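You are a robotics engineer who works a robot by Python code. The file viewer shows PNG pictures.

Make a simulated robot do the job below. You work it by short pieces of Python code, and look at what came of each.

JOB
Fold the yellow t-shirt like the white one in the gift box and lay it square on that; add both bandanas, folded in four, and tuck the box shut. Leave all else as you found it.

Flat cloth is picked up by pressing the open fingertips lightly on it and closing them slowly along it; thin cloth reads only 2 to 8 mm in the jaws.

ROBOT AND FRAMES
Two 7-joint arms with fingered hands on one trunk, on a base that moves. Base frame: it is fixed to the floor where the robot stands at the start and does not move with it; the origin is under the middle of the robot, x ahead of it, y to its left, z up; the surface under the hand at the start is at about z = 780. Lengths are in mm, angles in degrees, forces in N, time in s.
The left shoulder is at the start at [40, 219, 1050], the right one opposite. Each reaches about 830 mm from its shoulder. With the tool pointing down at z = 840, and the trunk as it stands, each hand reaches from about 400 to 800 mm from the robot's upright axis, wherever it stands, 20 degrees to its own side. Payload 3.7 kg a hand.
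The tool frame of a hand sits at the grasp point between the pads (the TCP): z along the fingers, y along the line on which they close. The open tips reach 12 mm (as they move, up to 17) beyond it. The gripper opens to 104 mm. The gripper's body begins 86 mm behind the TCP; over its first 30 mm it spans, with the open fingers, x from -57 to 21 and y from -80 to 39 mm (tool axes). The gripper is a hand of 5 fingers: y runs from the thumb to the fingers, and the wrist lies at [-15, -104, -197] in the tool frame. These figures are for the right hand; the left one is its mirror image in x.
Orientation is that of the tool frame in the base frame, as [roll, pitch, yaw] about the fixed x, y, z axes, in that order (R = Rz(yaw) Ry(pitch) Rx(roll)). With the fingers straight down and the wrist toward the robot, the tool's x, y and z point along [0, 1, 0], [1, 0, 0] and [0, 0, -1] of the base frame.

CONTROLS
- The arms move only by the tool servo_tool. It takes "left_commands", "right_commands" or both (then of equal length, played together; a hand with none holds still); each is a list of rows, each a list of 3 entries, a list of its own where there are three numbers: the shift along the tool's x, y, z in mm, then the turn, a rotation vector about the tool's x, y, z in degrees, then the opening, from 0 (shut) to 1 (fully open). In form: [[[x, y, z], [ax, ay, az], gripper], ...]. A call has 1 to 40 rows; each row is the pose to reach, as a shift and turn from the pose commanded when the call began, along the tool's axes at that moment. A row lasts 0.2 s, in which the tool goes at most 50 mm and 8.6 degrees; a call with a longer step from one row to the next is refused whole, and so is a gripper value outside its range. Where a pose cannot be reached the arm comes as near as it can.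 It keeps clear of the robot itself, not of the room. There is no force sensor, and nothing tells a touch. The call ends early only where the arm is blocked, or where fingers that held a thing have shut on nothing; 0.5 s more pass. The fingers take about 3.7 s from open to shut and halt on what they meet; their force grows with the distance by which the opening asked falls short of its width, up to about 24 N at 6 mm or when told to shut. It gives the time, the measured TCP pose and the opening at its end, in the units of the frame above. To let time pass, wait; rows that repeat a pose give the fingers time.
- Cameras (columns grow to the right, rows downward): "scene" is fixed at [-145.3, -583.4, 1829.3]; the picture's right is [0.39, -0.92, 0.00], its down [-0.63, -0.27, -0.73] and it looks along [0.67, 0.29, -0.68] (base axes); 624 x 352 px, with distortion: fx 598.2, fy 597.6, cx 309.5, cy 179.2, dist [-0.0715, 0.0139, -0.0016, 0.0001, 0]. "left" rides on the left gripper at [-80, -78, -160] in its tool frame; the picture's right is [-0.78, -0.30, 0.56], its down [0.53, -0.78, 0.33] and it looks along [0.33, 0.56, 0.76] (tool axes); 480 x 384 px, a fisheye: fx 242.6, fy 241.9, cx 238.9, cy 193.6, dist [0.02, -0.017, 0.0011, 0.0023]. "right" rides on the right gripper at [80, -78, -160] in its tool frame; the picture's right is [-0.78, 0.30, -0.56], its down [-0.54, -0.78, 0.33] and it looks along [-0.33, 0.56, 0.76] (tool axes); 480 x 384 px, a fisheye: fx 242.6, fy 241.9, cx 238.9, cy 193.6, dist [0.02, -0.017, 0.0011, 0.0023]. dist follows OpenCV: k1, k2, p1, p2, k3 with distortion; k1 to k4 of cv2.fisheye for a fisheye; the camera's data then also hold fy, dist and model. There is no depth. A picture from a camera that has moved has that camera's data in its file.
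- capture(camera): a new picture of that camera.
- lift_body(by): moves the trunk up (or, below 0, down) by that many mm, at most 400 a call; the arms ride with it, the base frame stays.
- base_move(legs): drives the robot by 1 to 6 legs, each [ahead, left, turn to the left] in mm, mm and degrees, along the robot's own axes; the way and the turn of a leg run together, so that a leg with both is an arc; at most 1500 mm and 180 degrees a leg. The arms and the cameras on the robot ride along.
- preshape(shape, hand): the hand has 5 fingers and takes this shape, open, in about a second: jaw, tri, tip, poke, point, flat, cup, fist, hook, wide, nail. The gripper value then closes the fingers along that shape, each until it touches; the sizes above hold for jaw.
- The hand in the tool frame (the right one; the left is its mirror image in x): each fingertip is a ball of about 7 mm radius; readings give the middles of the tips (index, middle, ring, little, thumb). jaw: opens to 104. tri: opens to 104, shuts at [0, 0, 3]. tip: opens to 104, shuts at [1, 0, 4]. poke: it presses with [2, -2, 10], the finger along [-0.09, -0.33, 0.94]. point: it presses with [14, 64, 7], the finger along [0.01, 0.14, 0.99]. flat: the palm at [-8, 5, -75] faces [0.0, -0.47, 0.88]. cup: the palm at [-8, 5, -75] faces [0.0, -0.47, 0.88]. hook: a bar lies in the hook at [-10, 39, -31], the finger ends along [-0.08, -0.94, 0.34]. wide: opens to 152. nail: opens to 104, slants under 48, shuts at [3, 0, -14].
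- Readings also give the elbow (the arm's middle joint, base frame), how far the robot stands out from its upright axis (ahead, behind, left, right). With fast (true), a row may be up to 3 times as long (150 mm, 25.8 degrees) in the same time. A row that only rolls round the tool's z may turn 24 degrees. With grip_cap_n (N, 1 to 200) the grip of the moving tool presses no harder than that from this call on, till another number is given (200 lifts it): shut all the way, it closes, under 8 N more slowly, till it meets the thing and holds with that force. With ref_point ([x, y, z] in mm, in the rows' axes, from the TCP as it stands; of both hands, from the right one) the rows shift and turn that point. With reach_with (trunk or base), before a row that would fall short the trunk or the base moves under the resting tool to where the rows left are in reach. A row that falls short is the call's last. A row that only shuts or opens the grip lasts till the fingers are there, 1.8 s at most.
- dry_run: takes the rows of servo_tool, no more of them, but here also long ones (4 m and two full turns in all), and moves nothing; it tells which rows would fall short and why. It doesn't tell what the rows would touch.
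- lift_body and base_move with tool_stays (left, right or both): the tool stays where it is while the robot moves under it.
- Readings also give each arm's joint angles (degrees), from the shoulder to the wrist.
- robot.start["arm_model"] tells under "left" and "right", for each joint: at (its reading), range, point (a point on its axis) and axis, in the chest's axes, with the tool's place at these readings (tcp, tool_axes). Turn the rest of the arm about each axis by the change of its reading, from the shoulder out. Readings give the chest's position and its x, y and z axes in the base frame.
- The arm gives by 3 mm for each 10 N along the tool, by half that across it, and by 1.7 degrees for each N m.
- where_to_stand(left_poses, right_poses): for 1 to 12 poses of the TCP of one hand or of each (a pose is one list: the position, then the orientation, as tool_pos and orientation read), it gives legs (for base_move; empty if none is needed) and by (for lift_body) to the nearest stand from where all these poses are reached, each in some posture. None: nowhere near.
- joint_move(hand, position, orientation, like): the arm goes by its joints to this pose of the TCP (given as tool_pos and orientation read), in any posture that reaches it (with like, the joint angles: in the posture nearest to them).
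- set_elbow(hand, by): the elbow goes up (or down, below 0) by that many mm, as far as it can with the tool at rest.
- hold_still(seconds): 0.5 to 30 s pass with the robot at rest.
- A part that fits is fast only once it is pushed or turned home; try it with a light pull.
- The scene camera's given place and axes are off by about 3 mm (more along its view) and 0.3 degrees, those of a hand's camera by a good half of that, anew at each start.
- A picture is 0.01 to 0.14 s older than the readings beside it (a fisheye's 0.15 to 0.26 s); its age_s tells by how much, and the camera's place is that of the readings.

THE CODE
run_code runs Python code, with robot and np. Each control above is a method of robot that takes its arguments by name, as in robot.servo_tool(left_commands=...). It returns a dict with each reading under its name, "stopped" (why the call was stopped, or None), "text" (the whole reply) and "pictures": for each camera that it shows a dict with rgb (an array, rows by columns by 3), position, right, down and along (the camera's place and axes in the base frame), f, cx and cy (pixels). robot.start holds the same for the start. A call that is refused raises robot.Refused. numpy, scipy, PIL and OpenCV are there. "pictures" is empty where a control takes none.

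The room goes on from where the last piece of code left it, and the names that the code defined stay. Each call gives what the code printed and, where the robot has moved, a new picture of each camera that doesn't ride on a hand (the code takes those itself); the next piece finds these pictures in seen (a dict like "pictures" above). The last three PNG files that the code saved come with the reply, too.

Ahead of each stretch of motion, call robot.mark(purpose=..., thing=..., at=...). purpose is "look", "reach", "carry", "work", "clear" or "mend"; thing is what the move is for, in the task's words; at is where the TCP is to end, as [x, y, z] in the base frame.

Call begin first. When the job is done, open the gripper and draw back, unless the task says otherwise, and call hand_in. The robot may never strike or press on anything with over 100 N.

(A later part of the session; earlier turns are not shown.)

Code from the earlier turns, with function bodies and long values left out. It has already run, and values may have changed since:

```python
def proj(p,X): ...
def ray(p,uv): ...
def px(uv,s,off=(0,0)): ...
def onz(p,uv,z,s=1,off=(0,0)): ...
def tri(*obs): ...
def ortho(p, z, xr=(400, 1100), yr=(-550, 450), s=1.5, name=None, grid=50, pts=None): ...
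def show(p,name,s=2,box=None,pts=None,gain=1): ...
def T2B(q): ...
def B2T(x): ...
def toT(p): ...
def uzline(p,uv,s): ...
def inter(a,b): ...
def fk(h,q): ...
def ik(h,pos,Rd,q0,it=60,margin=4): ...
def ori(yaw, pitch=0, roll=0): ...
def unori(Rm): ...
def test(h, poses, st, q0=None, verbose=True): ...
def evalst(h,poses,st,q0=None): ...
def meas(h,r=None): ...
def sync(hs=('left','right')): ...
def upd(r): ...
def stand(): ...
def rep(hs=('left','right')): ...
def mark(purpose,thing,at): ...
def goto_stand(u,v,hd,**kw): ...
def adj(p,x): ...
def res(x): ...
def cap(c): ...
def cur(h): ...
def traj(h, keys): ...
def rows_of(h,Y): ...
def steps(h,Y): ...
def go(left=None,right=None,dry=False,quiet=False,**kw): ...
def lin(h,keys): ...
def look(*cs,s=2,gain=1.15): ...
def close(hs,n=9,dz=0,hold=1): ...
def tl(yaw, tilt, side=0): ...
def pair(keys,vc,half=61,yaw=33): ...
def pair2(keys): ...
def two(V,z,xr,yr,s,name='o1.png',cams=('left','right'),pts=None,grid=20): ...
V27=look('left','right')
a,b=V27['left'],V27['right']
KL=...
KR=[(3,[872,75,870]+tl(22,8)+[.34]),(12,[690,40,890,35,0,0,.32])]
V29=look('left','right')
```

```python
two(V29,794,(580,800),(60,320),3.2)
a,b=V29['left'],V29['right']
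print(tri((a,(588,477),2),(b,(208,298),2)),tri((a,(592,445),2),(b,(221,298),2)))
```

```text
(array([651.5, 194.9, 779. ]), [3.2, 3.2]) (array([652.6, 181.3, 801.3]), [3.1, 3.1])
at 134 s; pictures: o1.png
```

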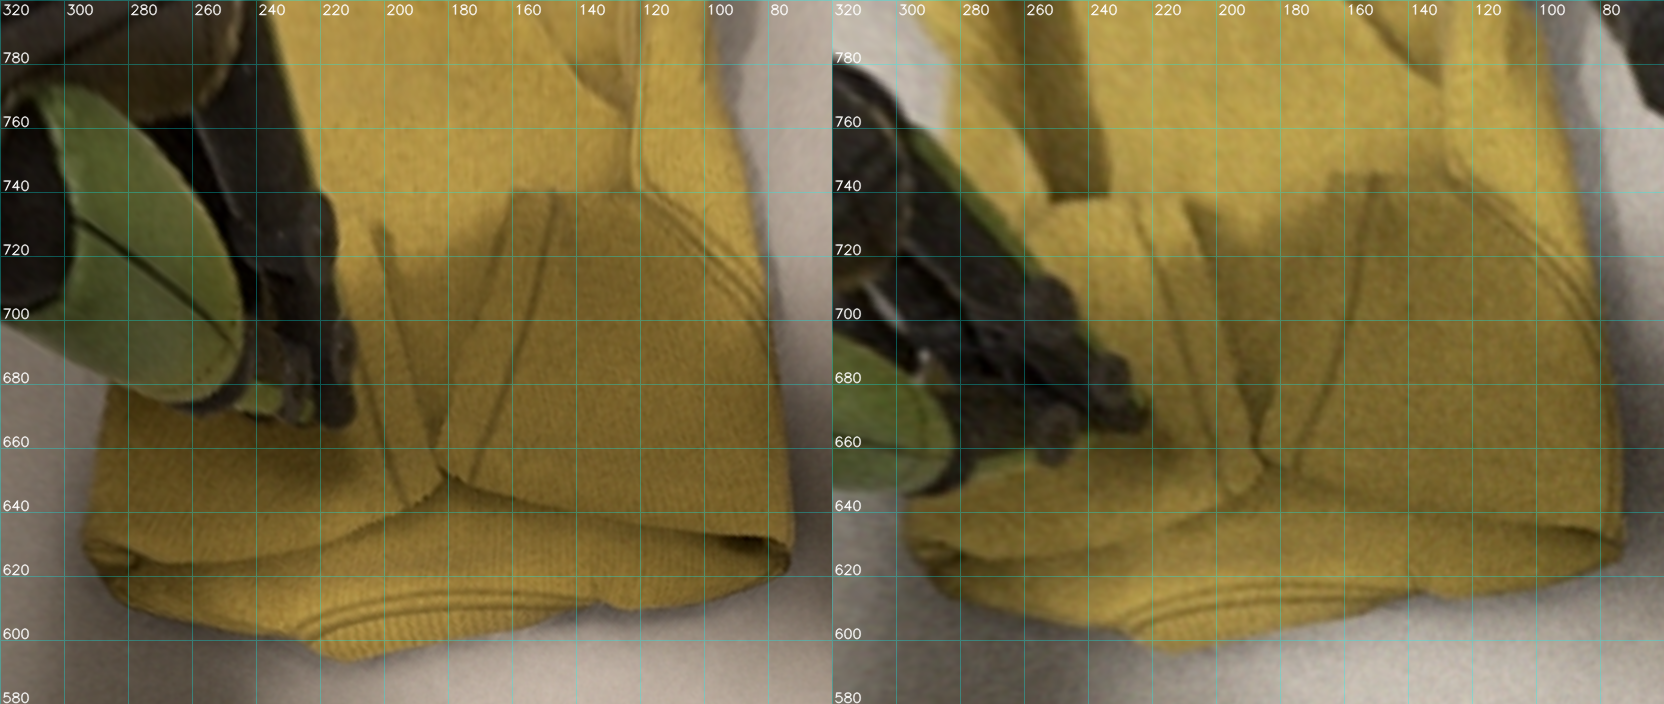

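```python
mark('mend','yellow t-shirt',(648,212,792))
r=go([(5,[650,213,812,-5,2,0,.34]),(8,[648,213,792,-5,3,0,.34])]);print(r['left_fingertips'])
p=cap('left');show(p,'a.png',7,(190,170,350,330),gain=1.4)
```

```text
t 135.8 stopped None stand [ 249.5  227.9  -14.9 1149.9]
  left [648.4 212.2 792.8] [-4.8  3.  -0.2] w 34.3 | meas-cmd [ 0.4 -0.8  0.8] q [ 54  34 -89 126  15 -98  98] elb [597. 525. 990.]
  wall 6s
[[-6.2, 24.3, 3.0], [10.9, 23.7, 4.4], [27.5, 25.6, 0.1], [42.5, 27.3, -12.4], [0.1, -24.8, 3.1]]
at 136 s; pictures: scene, a.png
```

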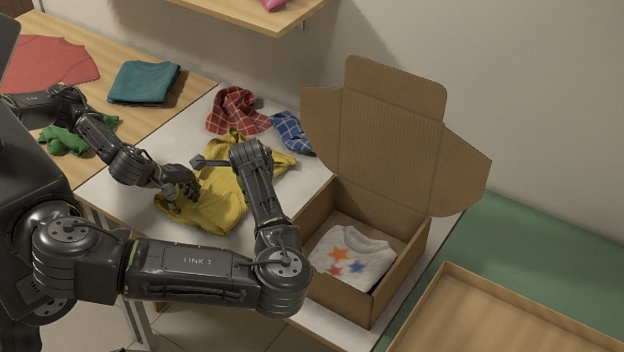

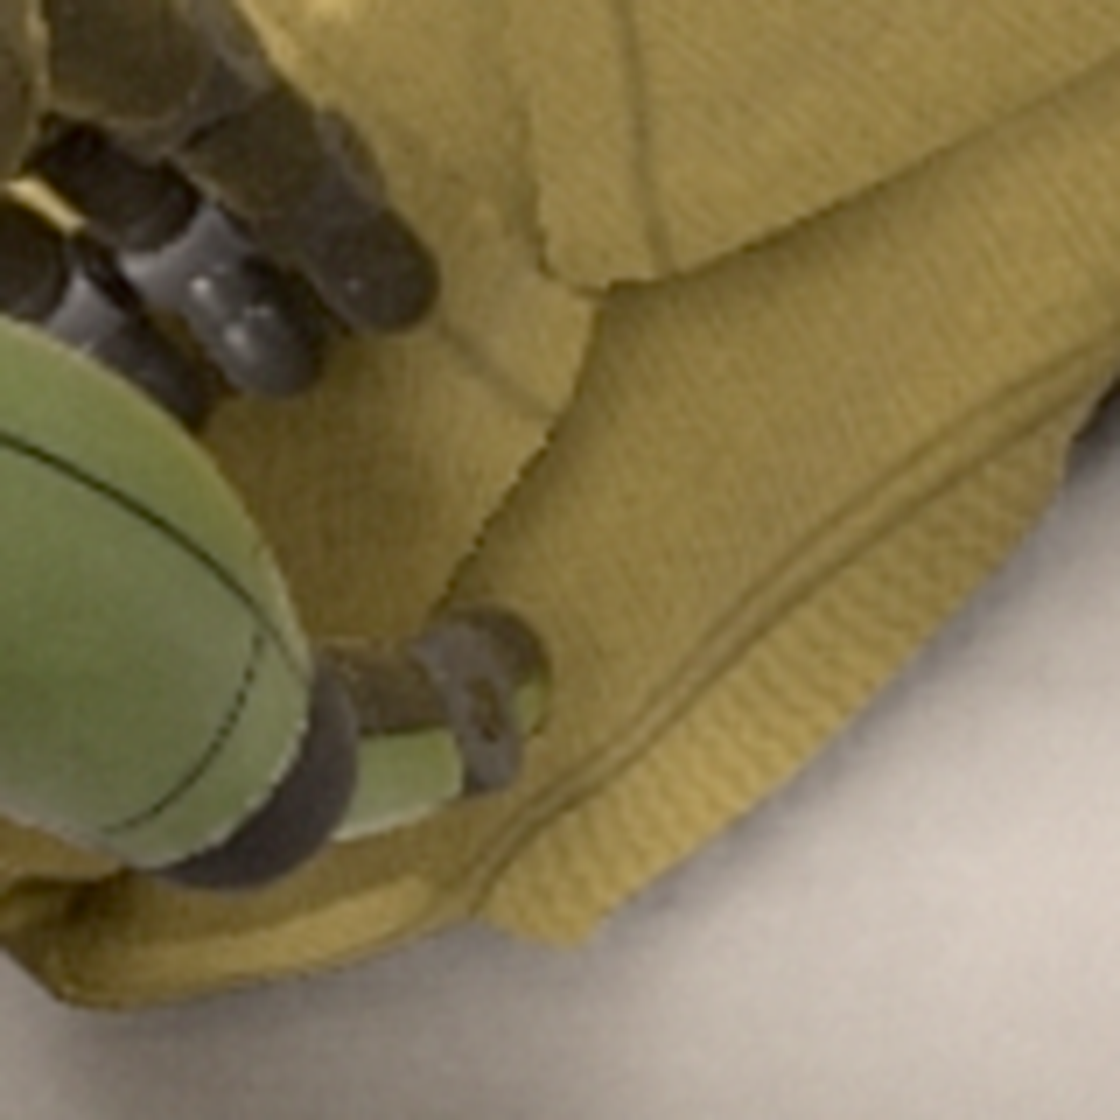

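```python
close(['left'],n=7,dz=0)
p=cap('left');show(p,'a.png',6,(190,170,350,330),gain=1.4)
p=cap('right');show(p,'b.png',6,(30,60,220,260),gain=1.3)
```

```text
t 138.2 stopped None stand [ 249.5  227.9  -14.9 1149.9]
  left [648.4 212.2 792.7] [-4.9  3.1 -0.2] w 6.3 | meas-cmd [ 0.4 -0.8  0.7] q [ 54  34 -89 126  15 -98  98] elb [597. 525. 990.]
  wall 28s
left [[-4.7, 10.8, 4.3], [9.0, 7.9, 2.8], [27.7, 6.3, -0.8], [42.1, 7.5, -12.1], [-1.7, -4.8, 0.5]]
at 138 s; pictures: scene, a.png, b.png
```

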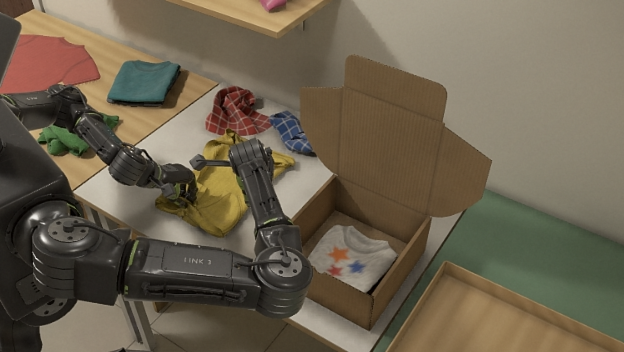

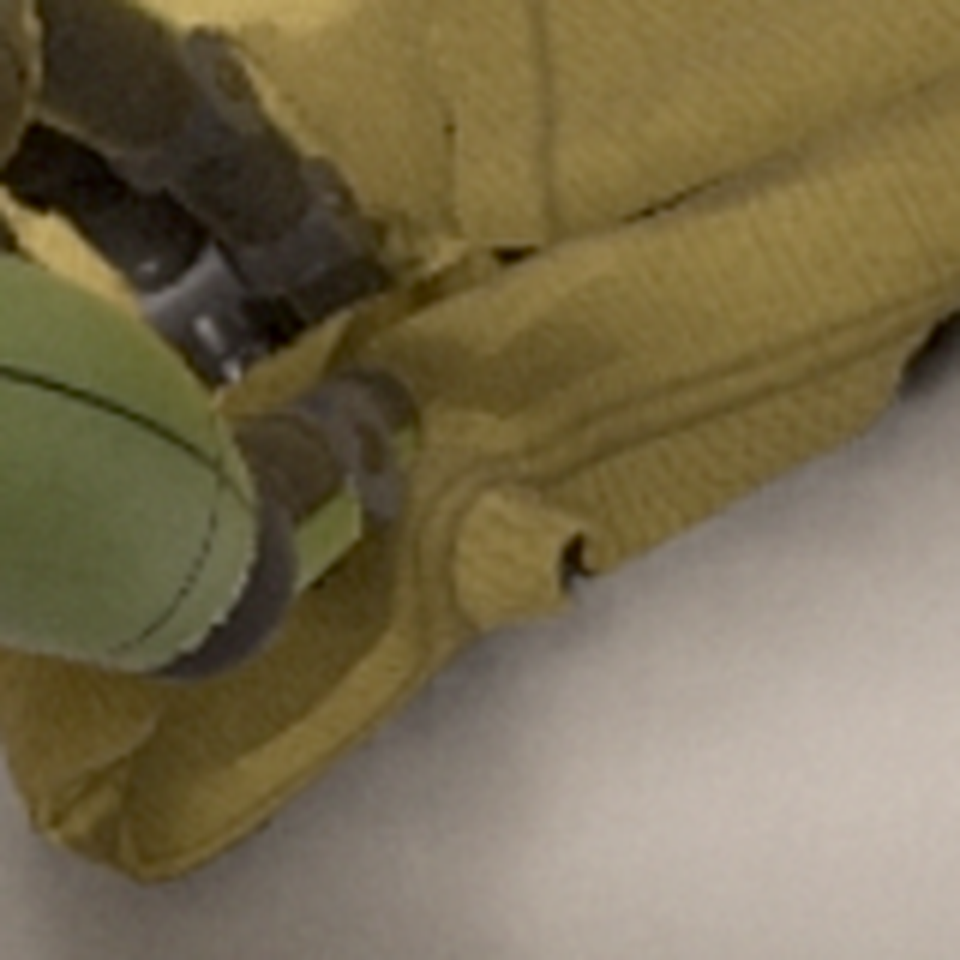

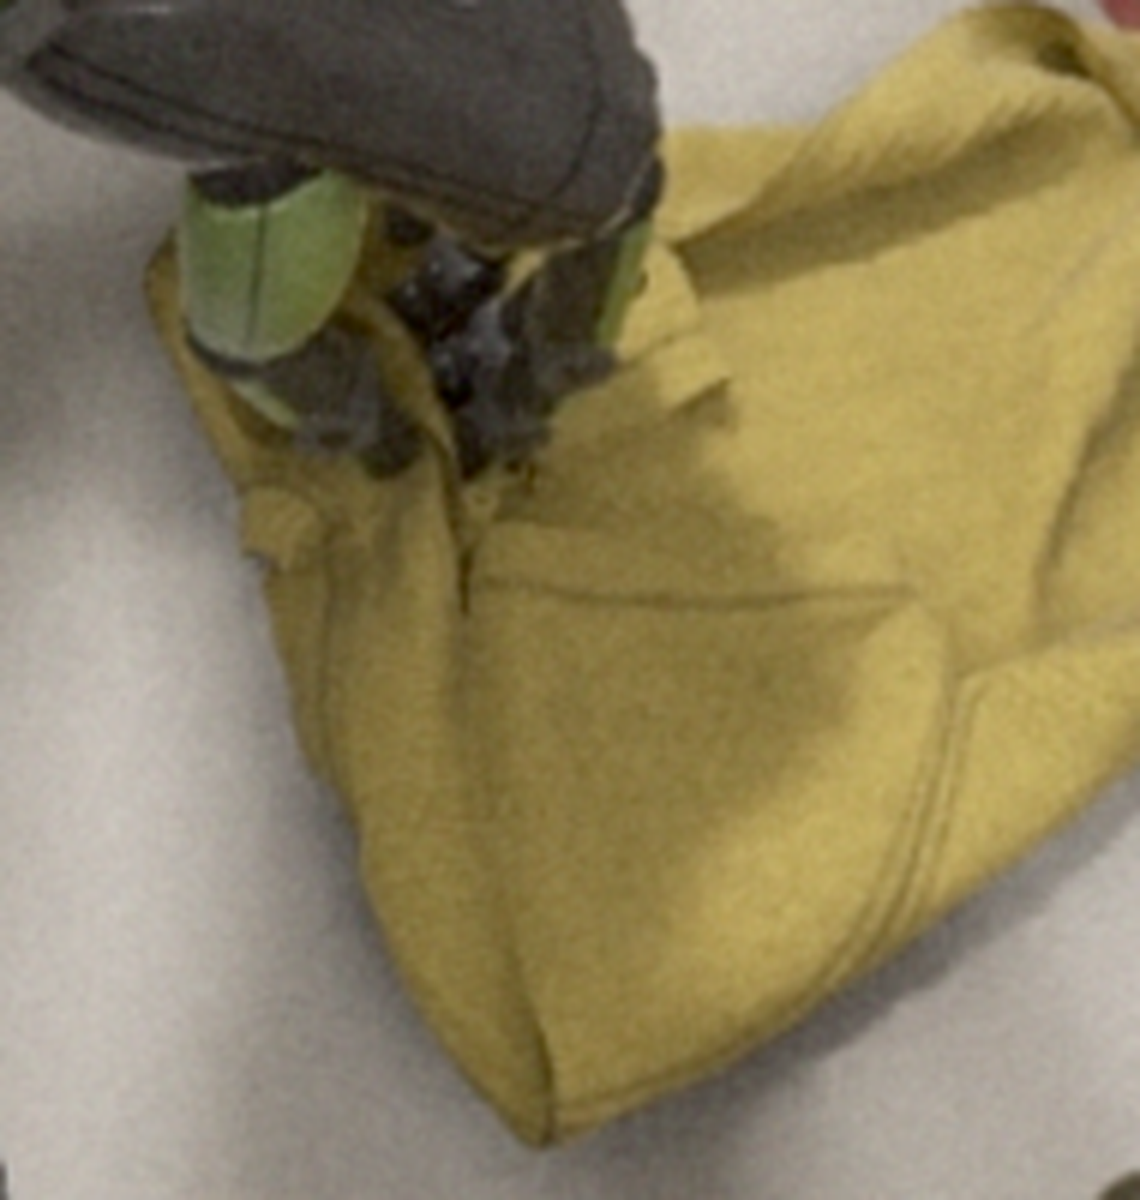

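```python
go([(4,[648,218,822,-8,3,0,0])])
p=cap('left');show(p,'a.png',5,(170,140,400,350),gain=1.4)
p=cap('right');show(p,'b.png',6,(30,60,220,260),gain=1.3)
```

```text
t 139.5 stopped None stand [ 249.5  227.9  -14.9 1149.5]
  left [648.2 218.  821.9] [-8.   2.8 -0.1] w 3.3 | meas-cmd [ 0.2 -0.  -0.1] q [ 58  36 -88 130  19 -98  95] elb [ 605.  535. 1008.]
  wall 15s
at 140 s; pictures: scene, a.png, b.png
```

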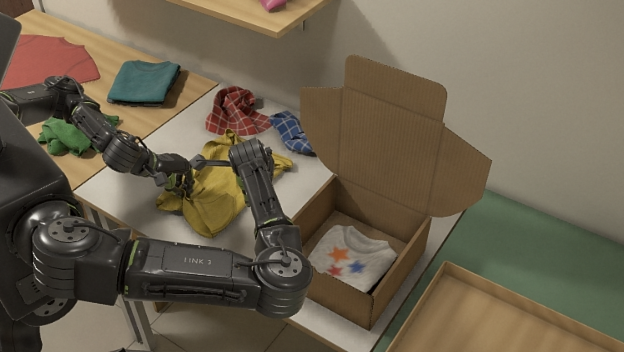

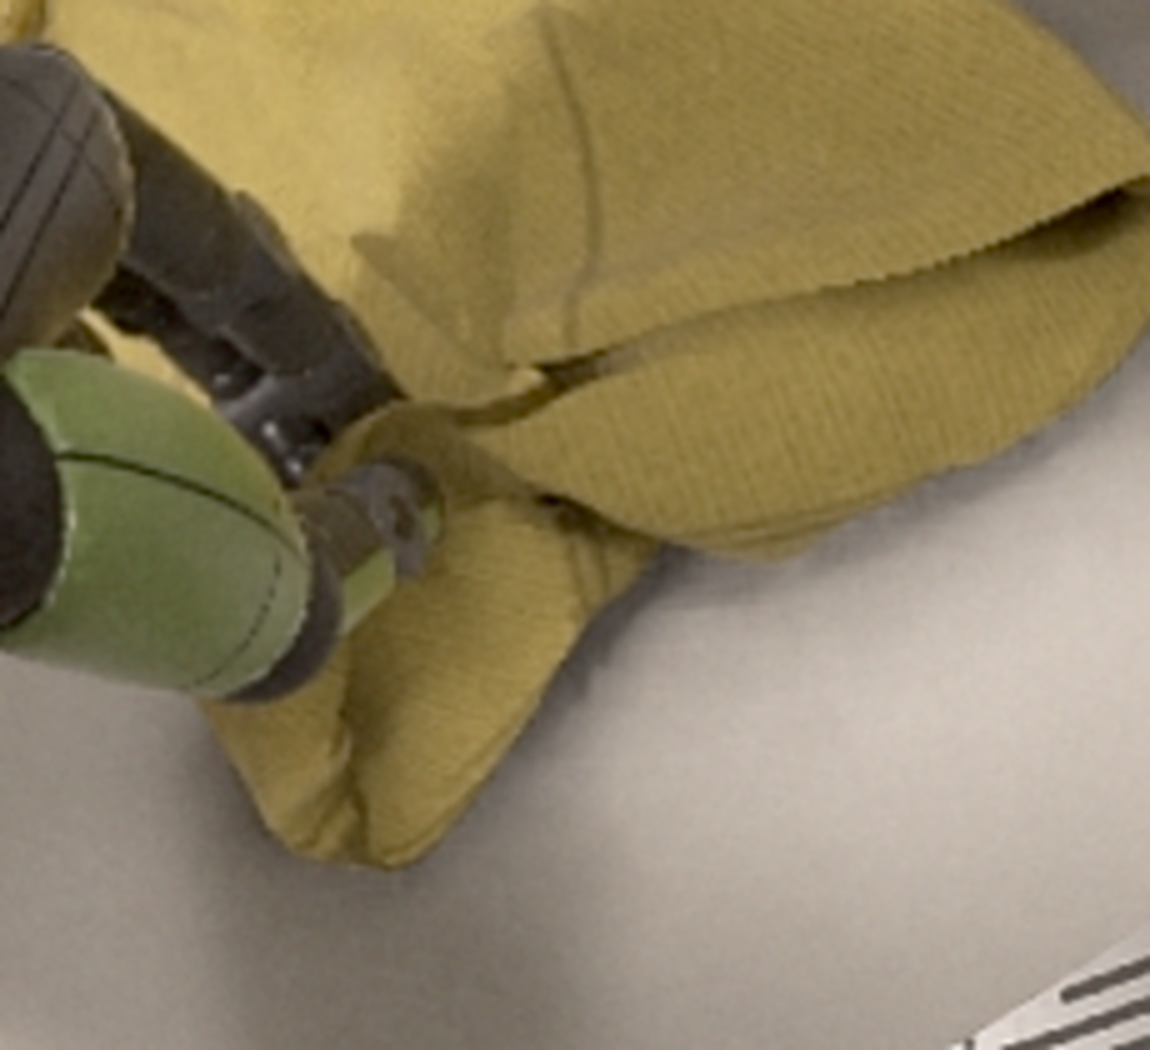

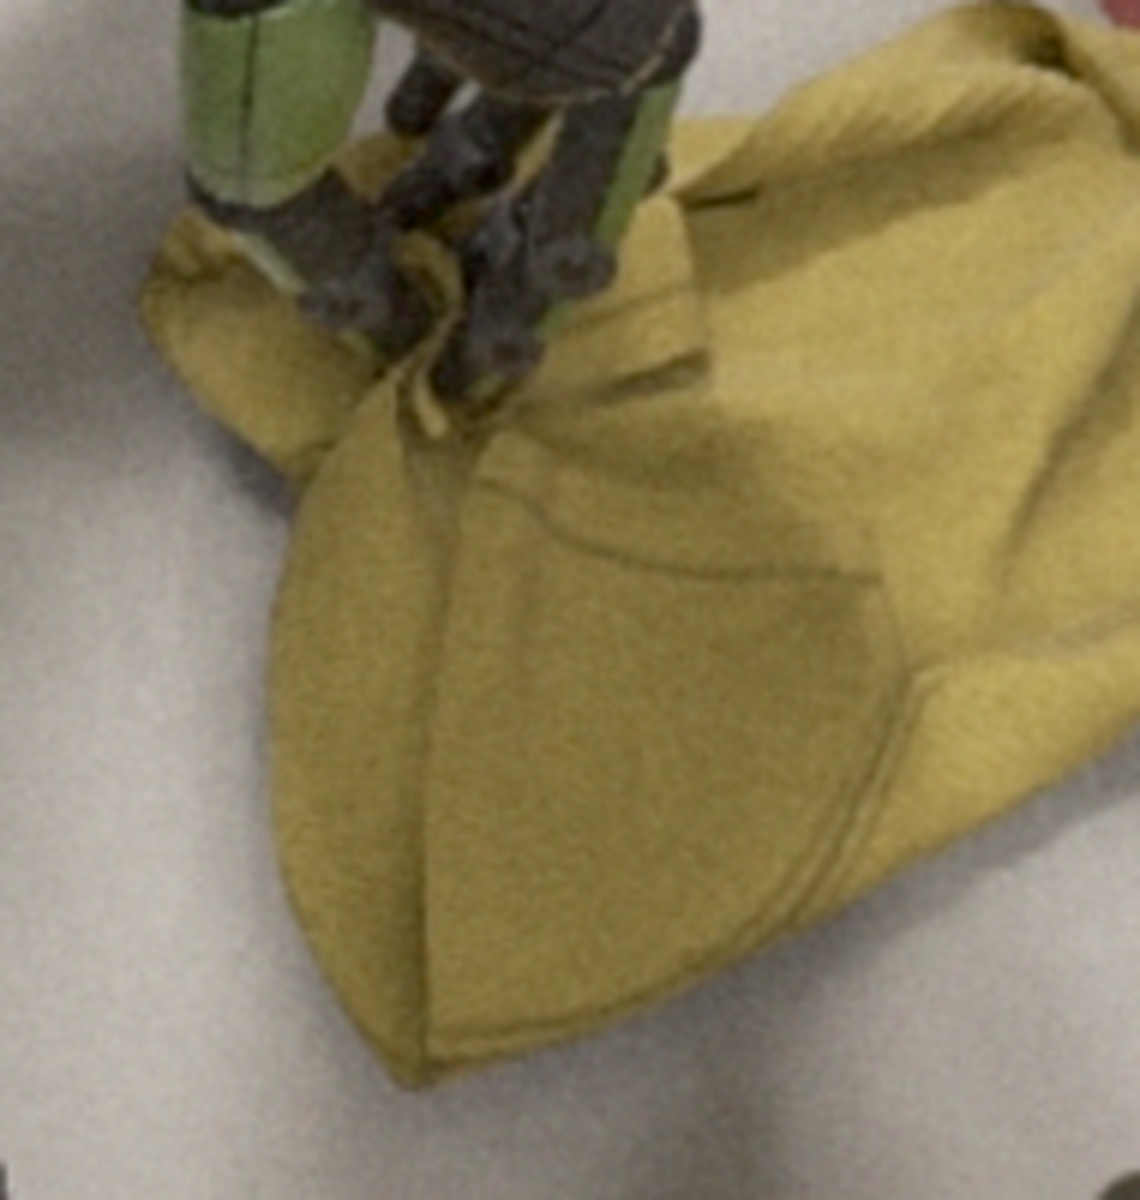

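```python
KL=[(6,[648,226,822,-40,3,0,0])]
KR=[(4,[668,85,865,42,0,0,.25]),(8,[660,116,820,45,0,0,.2]),(11,[660,118,792,45,0,0,.2])]
go(KL,KR,dry=True)
mark('mend','yellow t-shirt',(660,118,793))
go(KL,KR)
V30=look('left','right')
```

```text
{'left': (np.float64(1.8), np.float64(7.2)), 'right': (np.float64(16.6), np.float64(2.1))}
every row is in reach
left fingertips at the last pose, as now bent (base frame): [[675.0, 91.0, 818.0], [693.0, 104.0, 818.0], [702.0, 120.0, 822.0], [714.0, 129.0, 834.0], [677.0, 105.0, 822.0]]
right fingertips at the last pose, as now bent (base frame): [[686.0, 13.0, 789.0], [696.0, -1.0, 789.0], [707.0, -13.0, 793.0], [717.0, -25.0, 805.0], [650.0, -19.0, 789.0]]
t 142.9 stopped None stand [ 249.5  227.9  -14.9 1149.9]
  left [648.  226.7 822.6] [-39.9   3.    0. ] w 2.0 | meas-cmd [0.  0.7 0.6] q [ 63  51 -92 132  25 -65  67] elb [ 587.  602. 1052.]
  right [661.6 118.8 795.3] [44.7  0.9 -0.1] w 21.8 | meas-cmd [1.6 0.8 3.3] q [ 62  32 -86 106  52 -50  19] elb [ 429. -209. 1021.]
  wall 35s
at 143 s; pictures: scene, left.png, right.png
```

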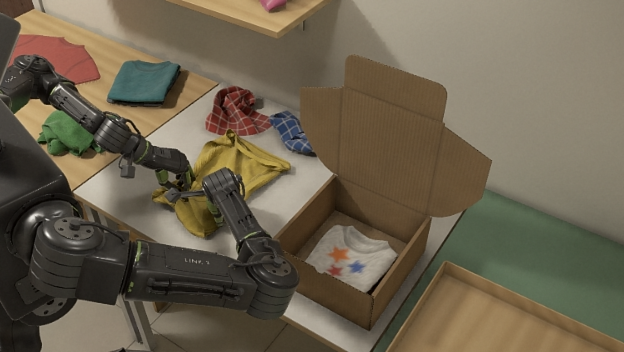

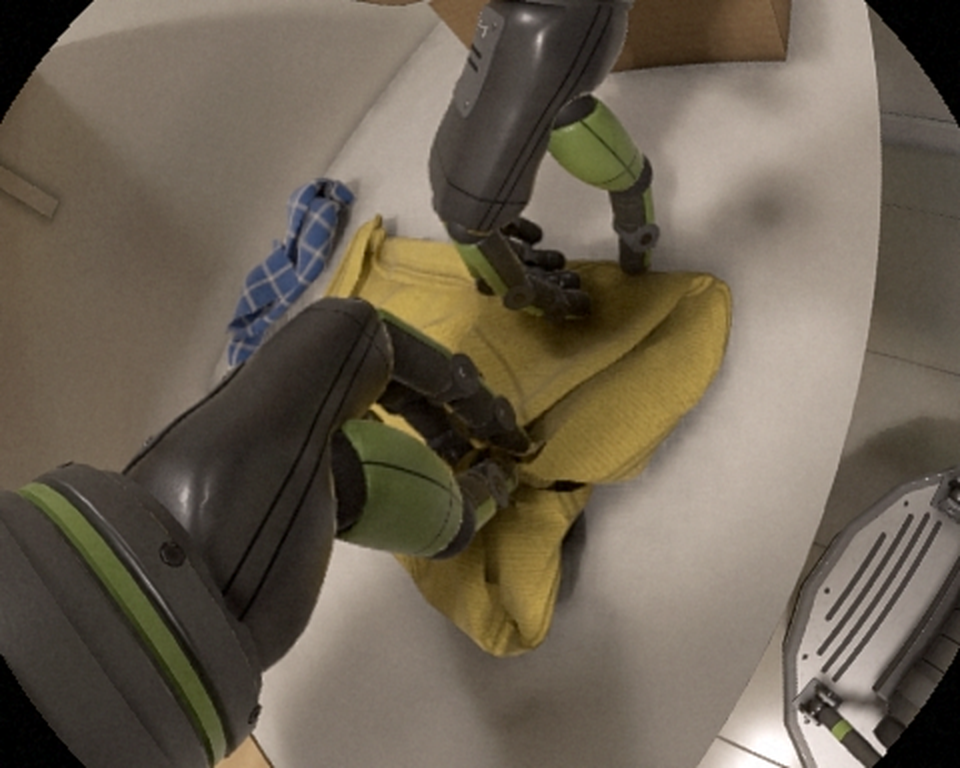

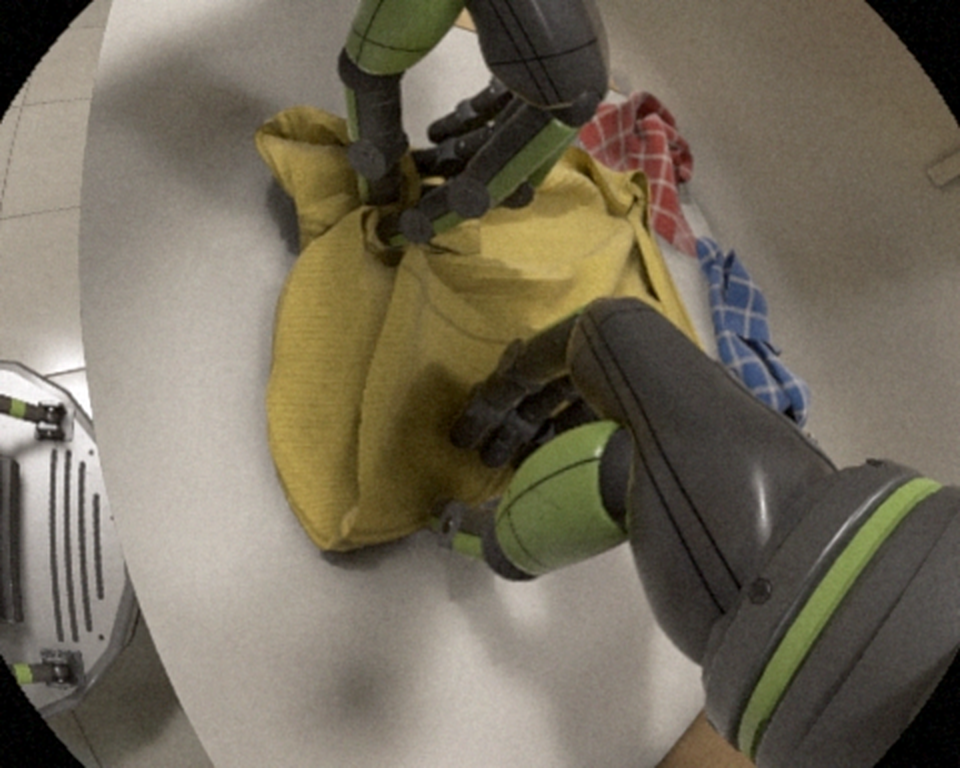

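```python
mark('mend','yellow t-shirt',(645,285,850))
r=go([(7,[645,285,848,-35,3,0,0])],grip_cap_n=5)
V31=look('left','right')
```

```text
t 144.8 stopped None stand [ 249.5  227.9  -14.9 1149.8]
  left [644.6 284.6 847.9] [-35.3   3.2  -0.4] w 0.0 | meas-cmd [-0.4 -0.4 -0.1] q [ 63  63 -89 139  28 -64  67] elb [ 550.  655. 1079.]
  wall 25s
at 145 s; pictures: scene, left.png, right.png
```

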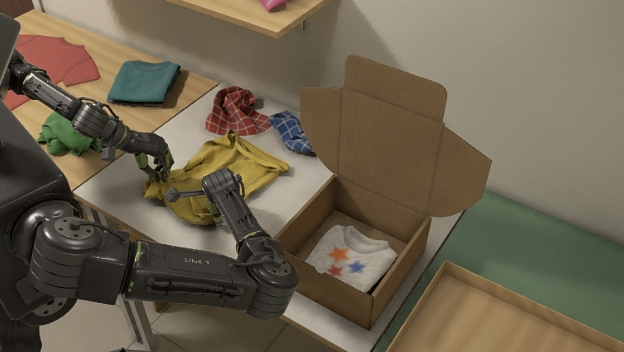

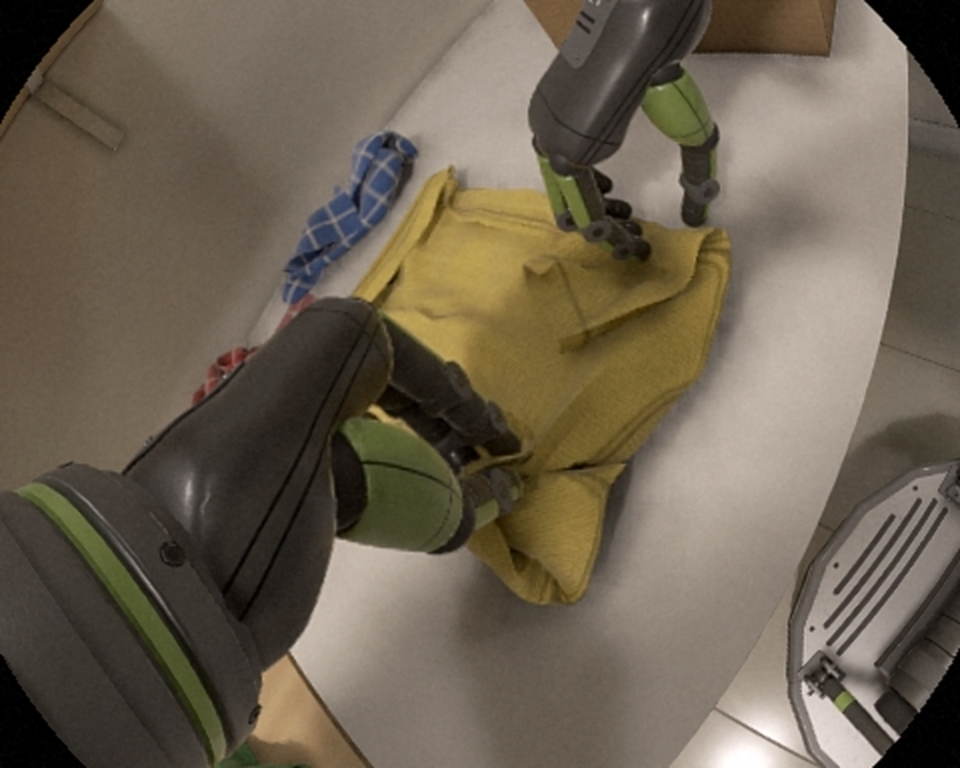

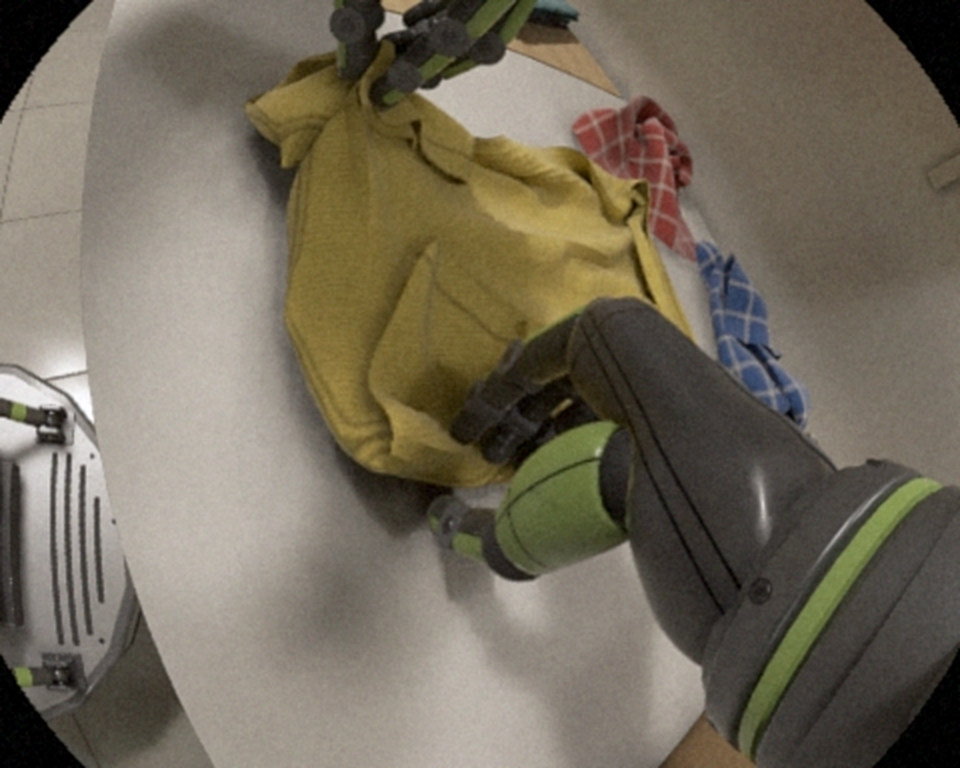

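```python
KL=[(3,[645,280,828,-35,3,0,.1]),(6,[645,282,835,-35,3,0,.35]),(9,[660,290,885,-35,3,0,.38]),(17,[815,330,885,-40,5,0,.38])]
KR=[(3,[660,118,820,45,0,0,.25]),(8,[690,100,885,35,3,0,.36]),(17,[860,95,865]+tl(22,10,-3)+[.36])]
go(KL,KR,dry=True)
mark('mend','yellow t-shirt',(860,95,865))
go(KL,KR,grip_cap_n=200)
V32=look('scene','left','right')
two(V32,800,(560,980),(30,400),2.1)
```

```text
{'left': (np.float64(26.7), np.float64(1.0)), 'right': (np.float64(25.3), np.float64(2.7))}
every row is in reach
left fingertips at the last pose, as now bent (base frame): [[863.0, 164.0, 880.0], [875.0, 178.0, 882.0], [883.0, 194.0, 885.0], [896.0, 202.0, 897.0], [858.0, 180.0, 882.0]]
right fingertips at the last pose, as now bent (base frame): [[881.0, -55.0, 864.0], [884.0, -72.0, 867.0], [886.0, -86.0, 872.0], [889.0, -101.0, 886.0], [845.0, -68.0, 861.0]]
t 149.4 stopped None stand [ 249.5  227.9  -14.9 1150.8]
  left [814.9 330.6 884.5] [-39.9   5.1  -0.2] w 38.6 | meas-cmd [-0.1  0.6 -0.5] q [ 76  64 -88 107  64 -43  27] elb [ 559.  656. 1116.]
  right [859.8  95.  866.5] [22.9  8.2 -6.7] w 37.3 | meas-cmd [-0.2 -0.   1.5] q [ 72  15 -80  73  47 -50  27] elb [ 502. -133. 1058.]
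  wall 19s
at 149 s; pictures: scene, left.png, right.png, o1.png
```

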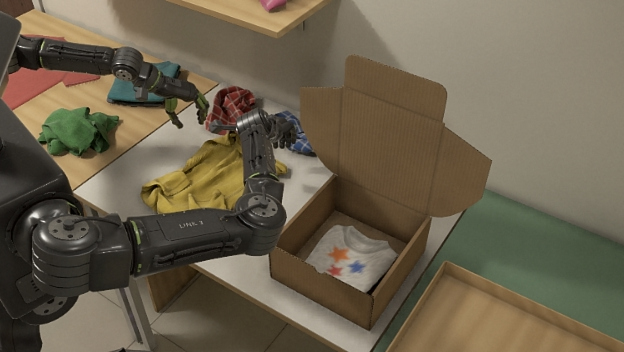

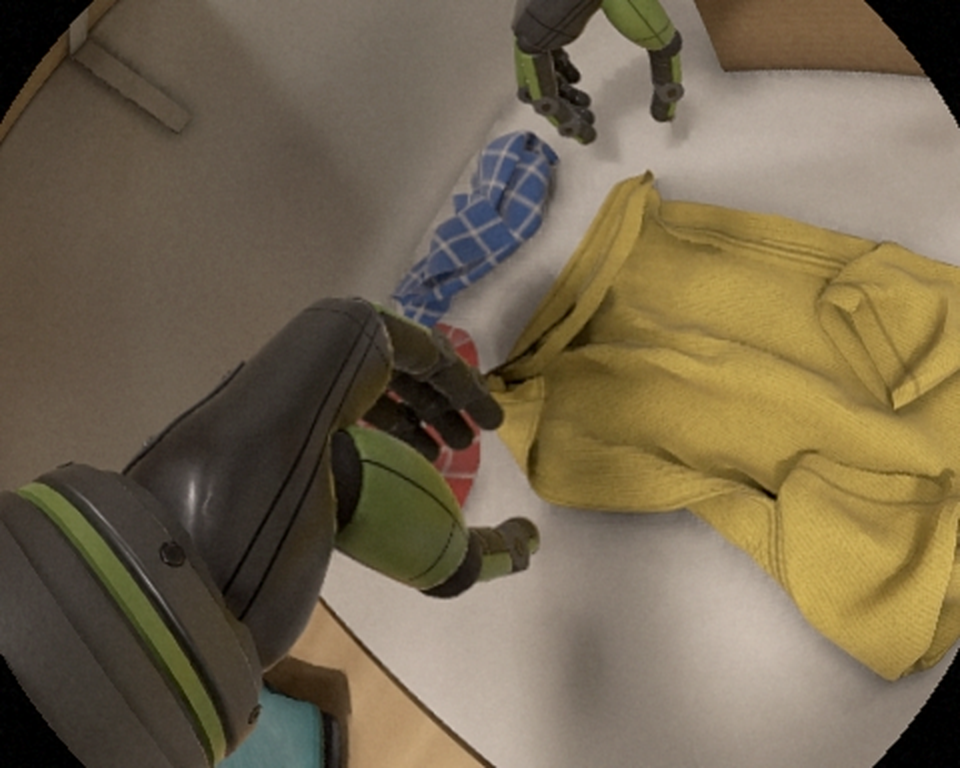

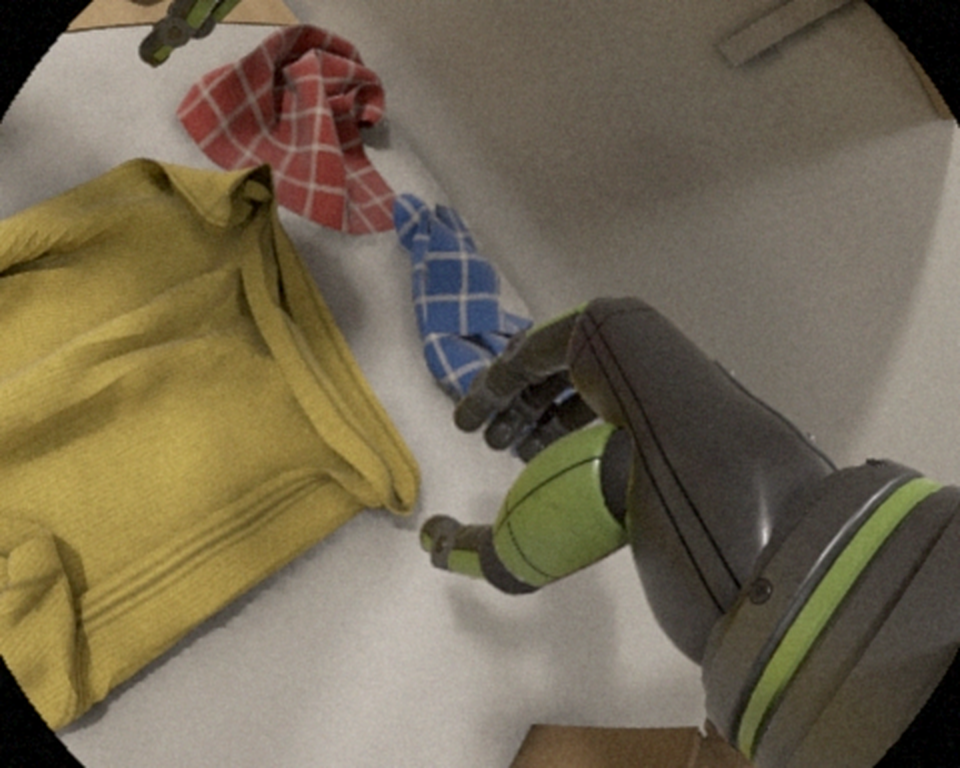

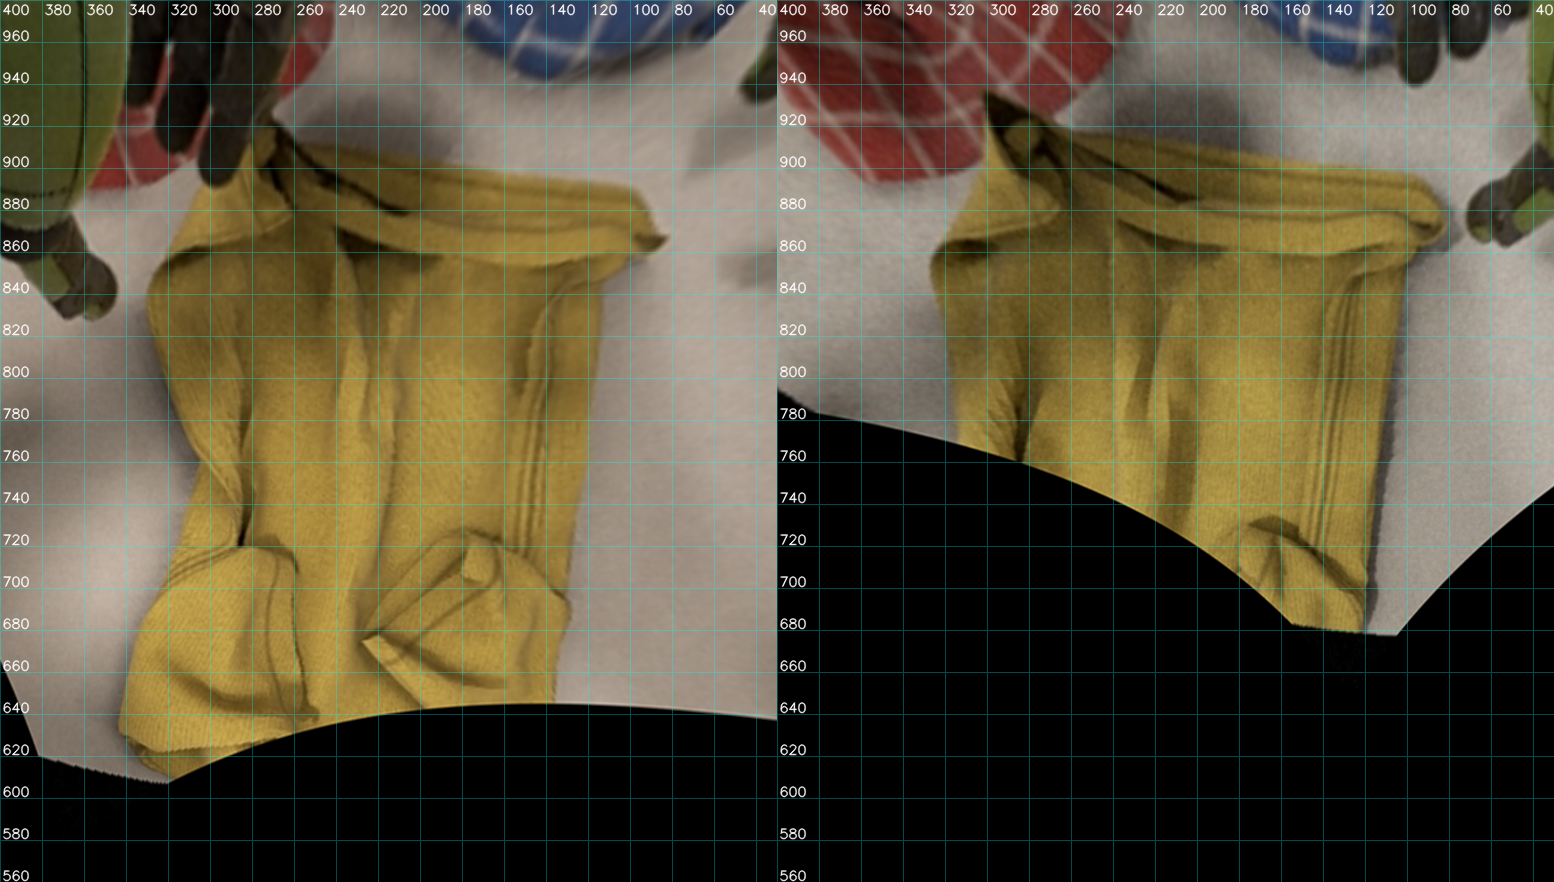

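```python
a,b=V32['left'],V32['right']
show(a,'a.png',14,(225,170,305,260),gain=1.4);show(b,'b.png',14,(60,65,150,135),gain=1.4)
print('tip',tri((a,(541,378),2),(b,(228,228),2)))
print('seam loop',tri((a,(529,475),2),(b,(158,162),2)))
print('cone',tri((a,(486,377),2),(b,(268,164),2)))
print('R corner',tri((a,(650,170),2),(b,(408,515),2)))
```

```text
tip (array([880. , 262. , 800.7]), [2.2, 2.2])
seam loop (array([861.9, 320.9, 796.9]), [4.3, 4.3])
cone (array([901.3, 277.7, 827.9]), [4.8, 4.8])
R corner (array([867.5,  82. , 800.3]), [2.5, 2.5])
at 149 s; pictures: a.png, b.png
```

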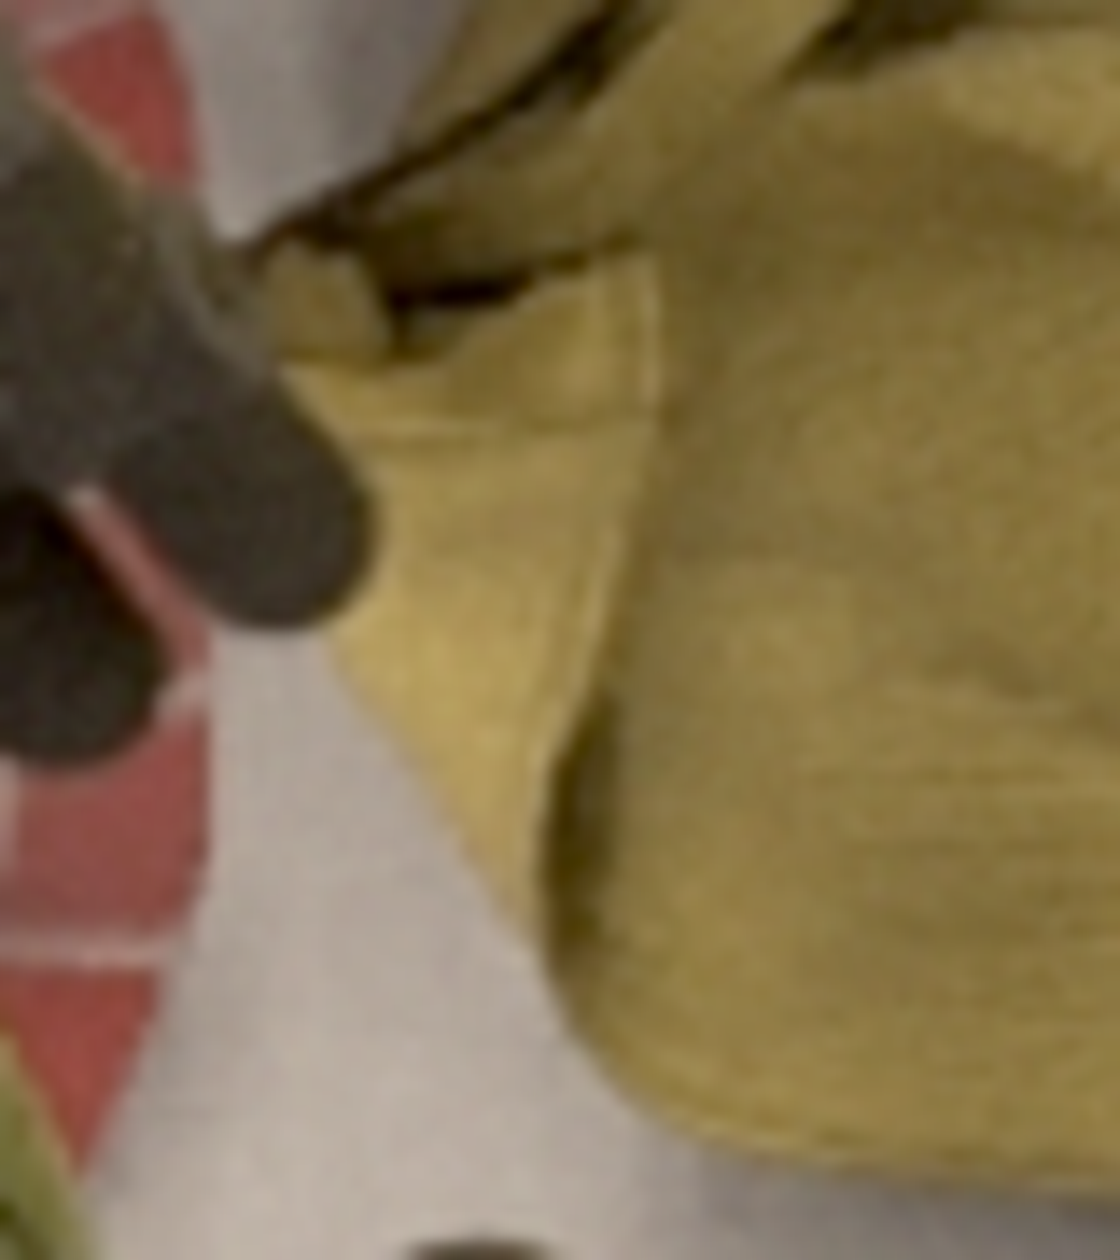

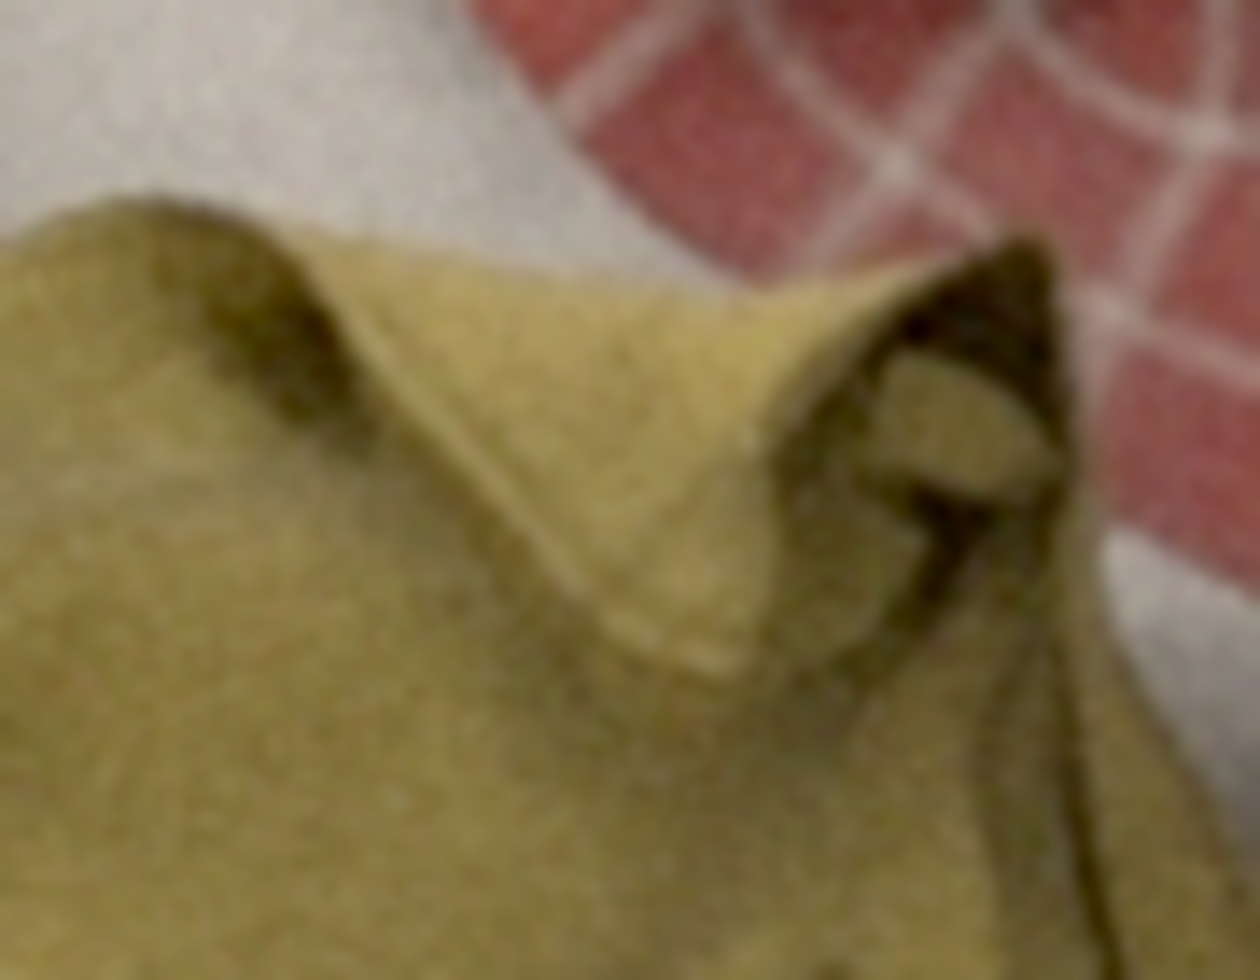

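```python
KL=[(8,[868,280,850,-86,0,13,.3]),(11,[874,274,812,-88,0,15,.3]),(13,[874,274,799,-88,0,15,.3])]
KR=[(6,[872,95,830]+tl(12,2)+[.38]),(10,[874,94,788]+tl(10,0)+[.38])]
go(KL,KR,dry=True)
mark('mend','yellow t-shirt',(874,274,799))
go(KL,KR)
V33=look('left','right')
```

```text
{'left': (np.float64(15.2), np.float64(7.7)), 'right': (np.float64(13.4), np.float64(2.7))}
every row is in reach
left fingertips at the last pose, as now bent (base frame): [[901.0, 85.0, 794.0], [917.0, 83.0, 798.0], [932.0, 80.0, 806.0], [943.0, 76.0, 822.0], [914.0, 137.0, 796.0]]
right fingertips at the last pose, as now bent (base frame): [[903.0, -62.0, 786.0], [903.0, -79.0, 786.0], [903.0, -95.0, 790.0], [904.0, -111.0, 802.0], [850.0, -67.0, 787.0]]
t 152.4 stopped None stand [ 249.5  227.9  -14.9 1149.9]
  left [874.  275.4 798.8] [-87.9  -0.1  15. ] w 31.4 | meas-cmd [ 0.   1.4 -0.2] q [ 69  43 -84  72 101 -42 -60] elb [ 615.  563. 1065.]
  right [875.3  94.6 792.3] [10.   0.6 -0. ] w 39.6 | meas-cmd [1.3 0.6 4.3] q [ 68   4 -79  52  49 -49  29] elb [ 515.  -77. 1033.]
  wall 11s
at 152 s; pictures: scene, left.png, right.png
```

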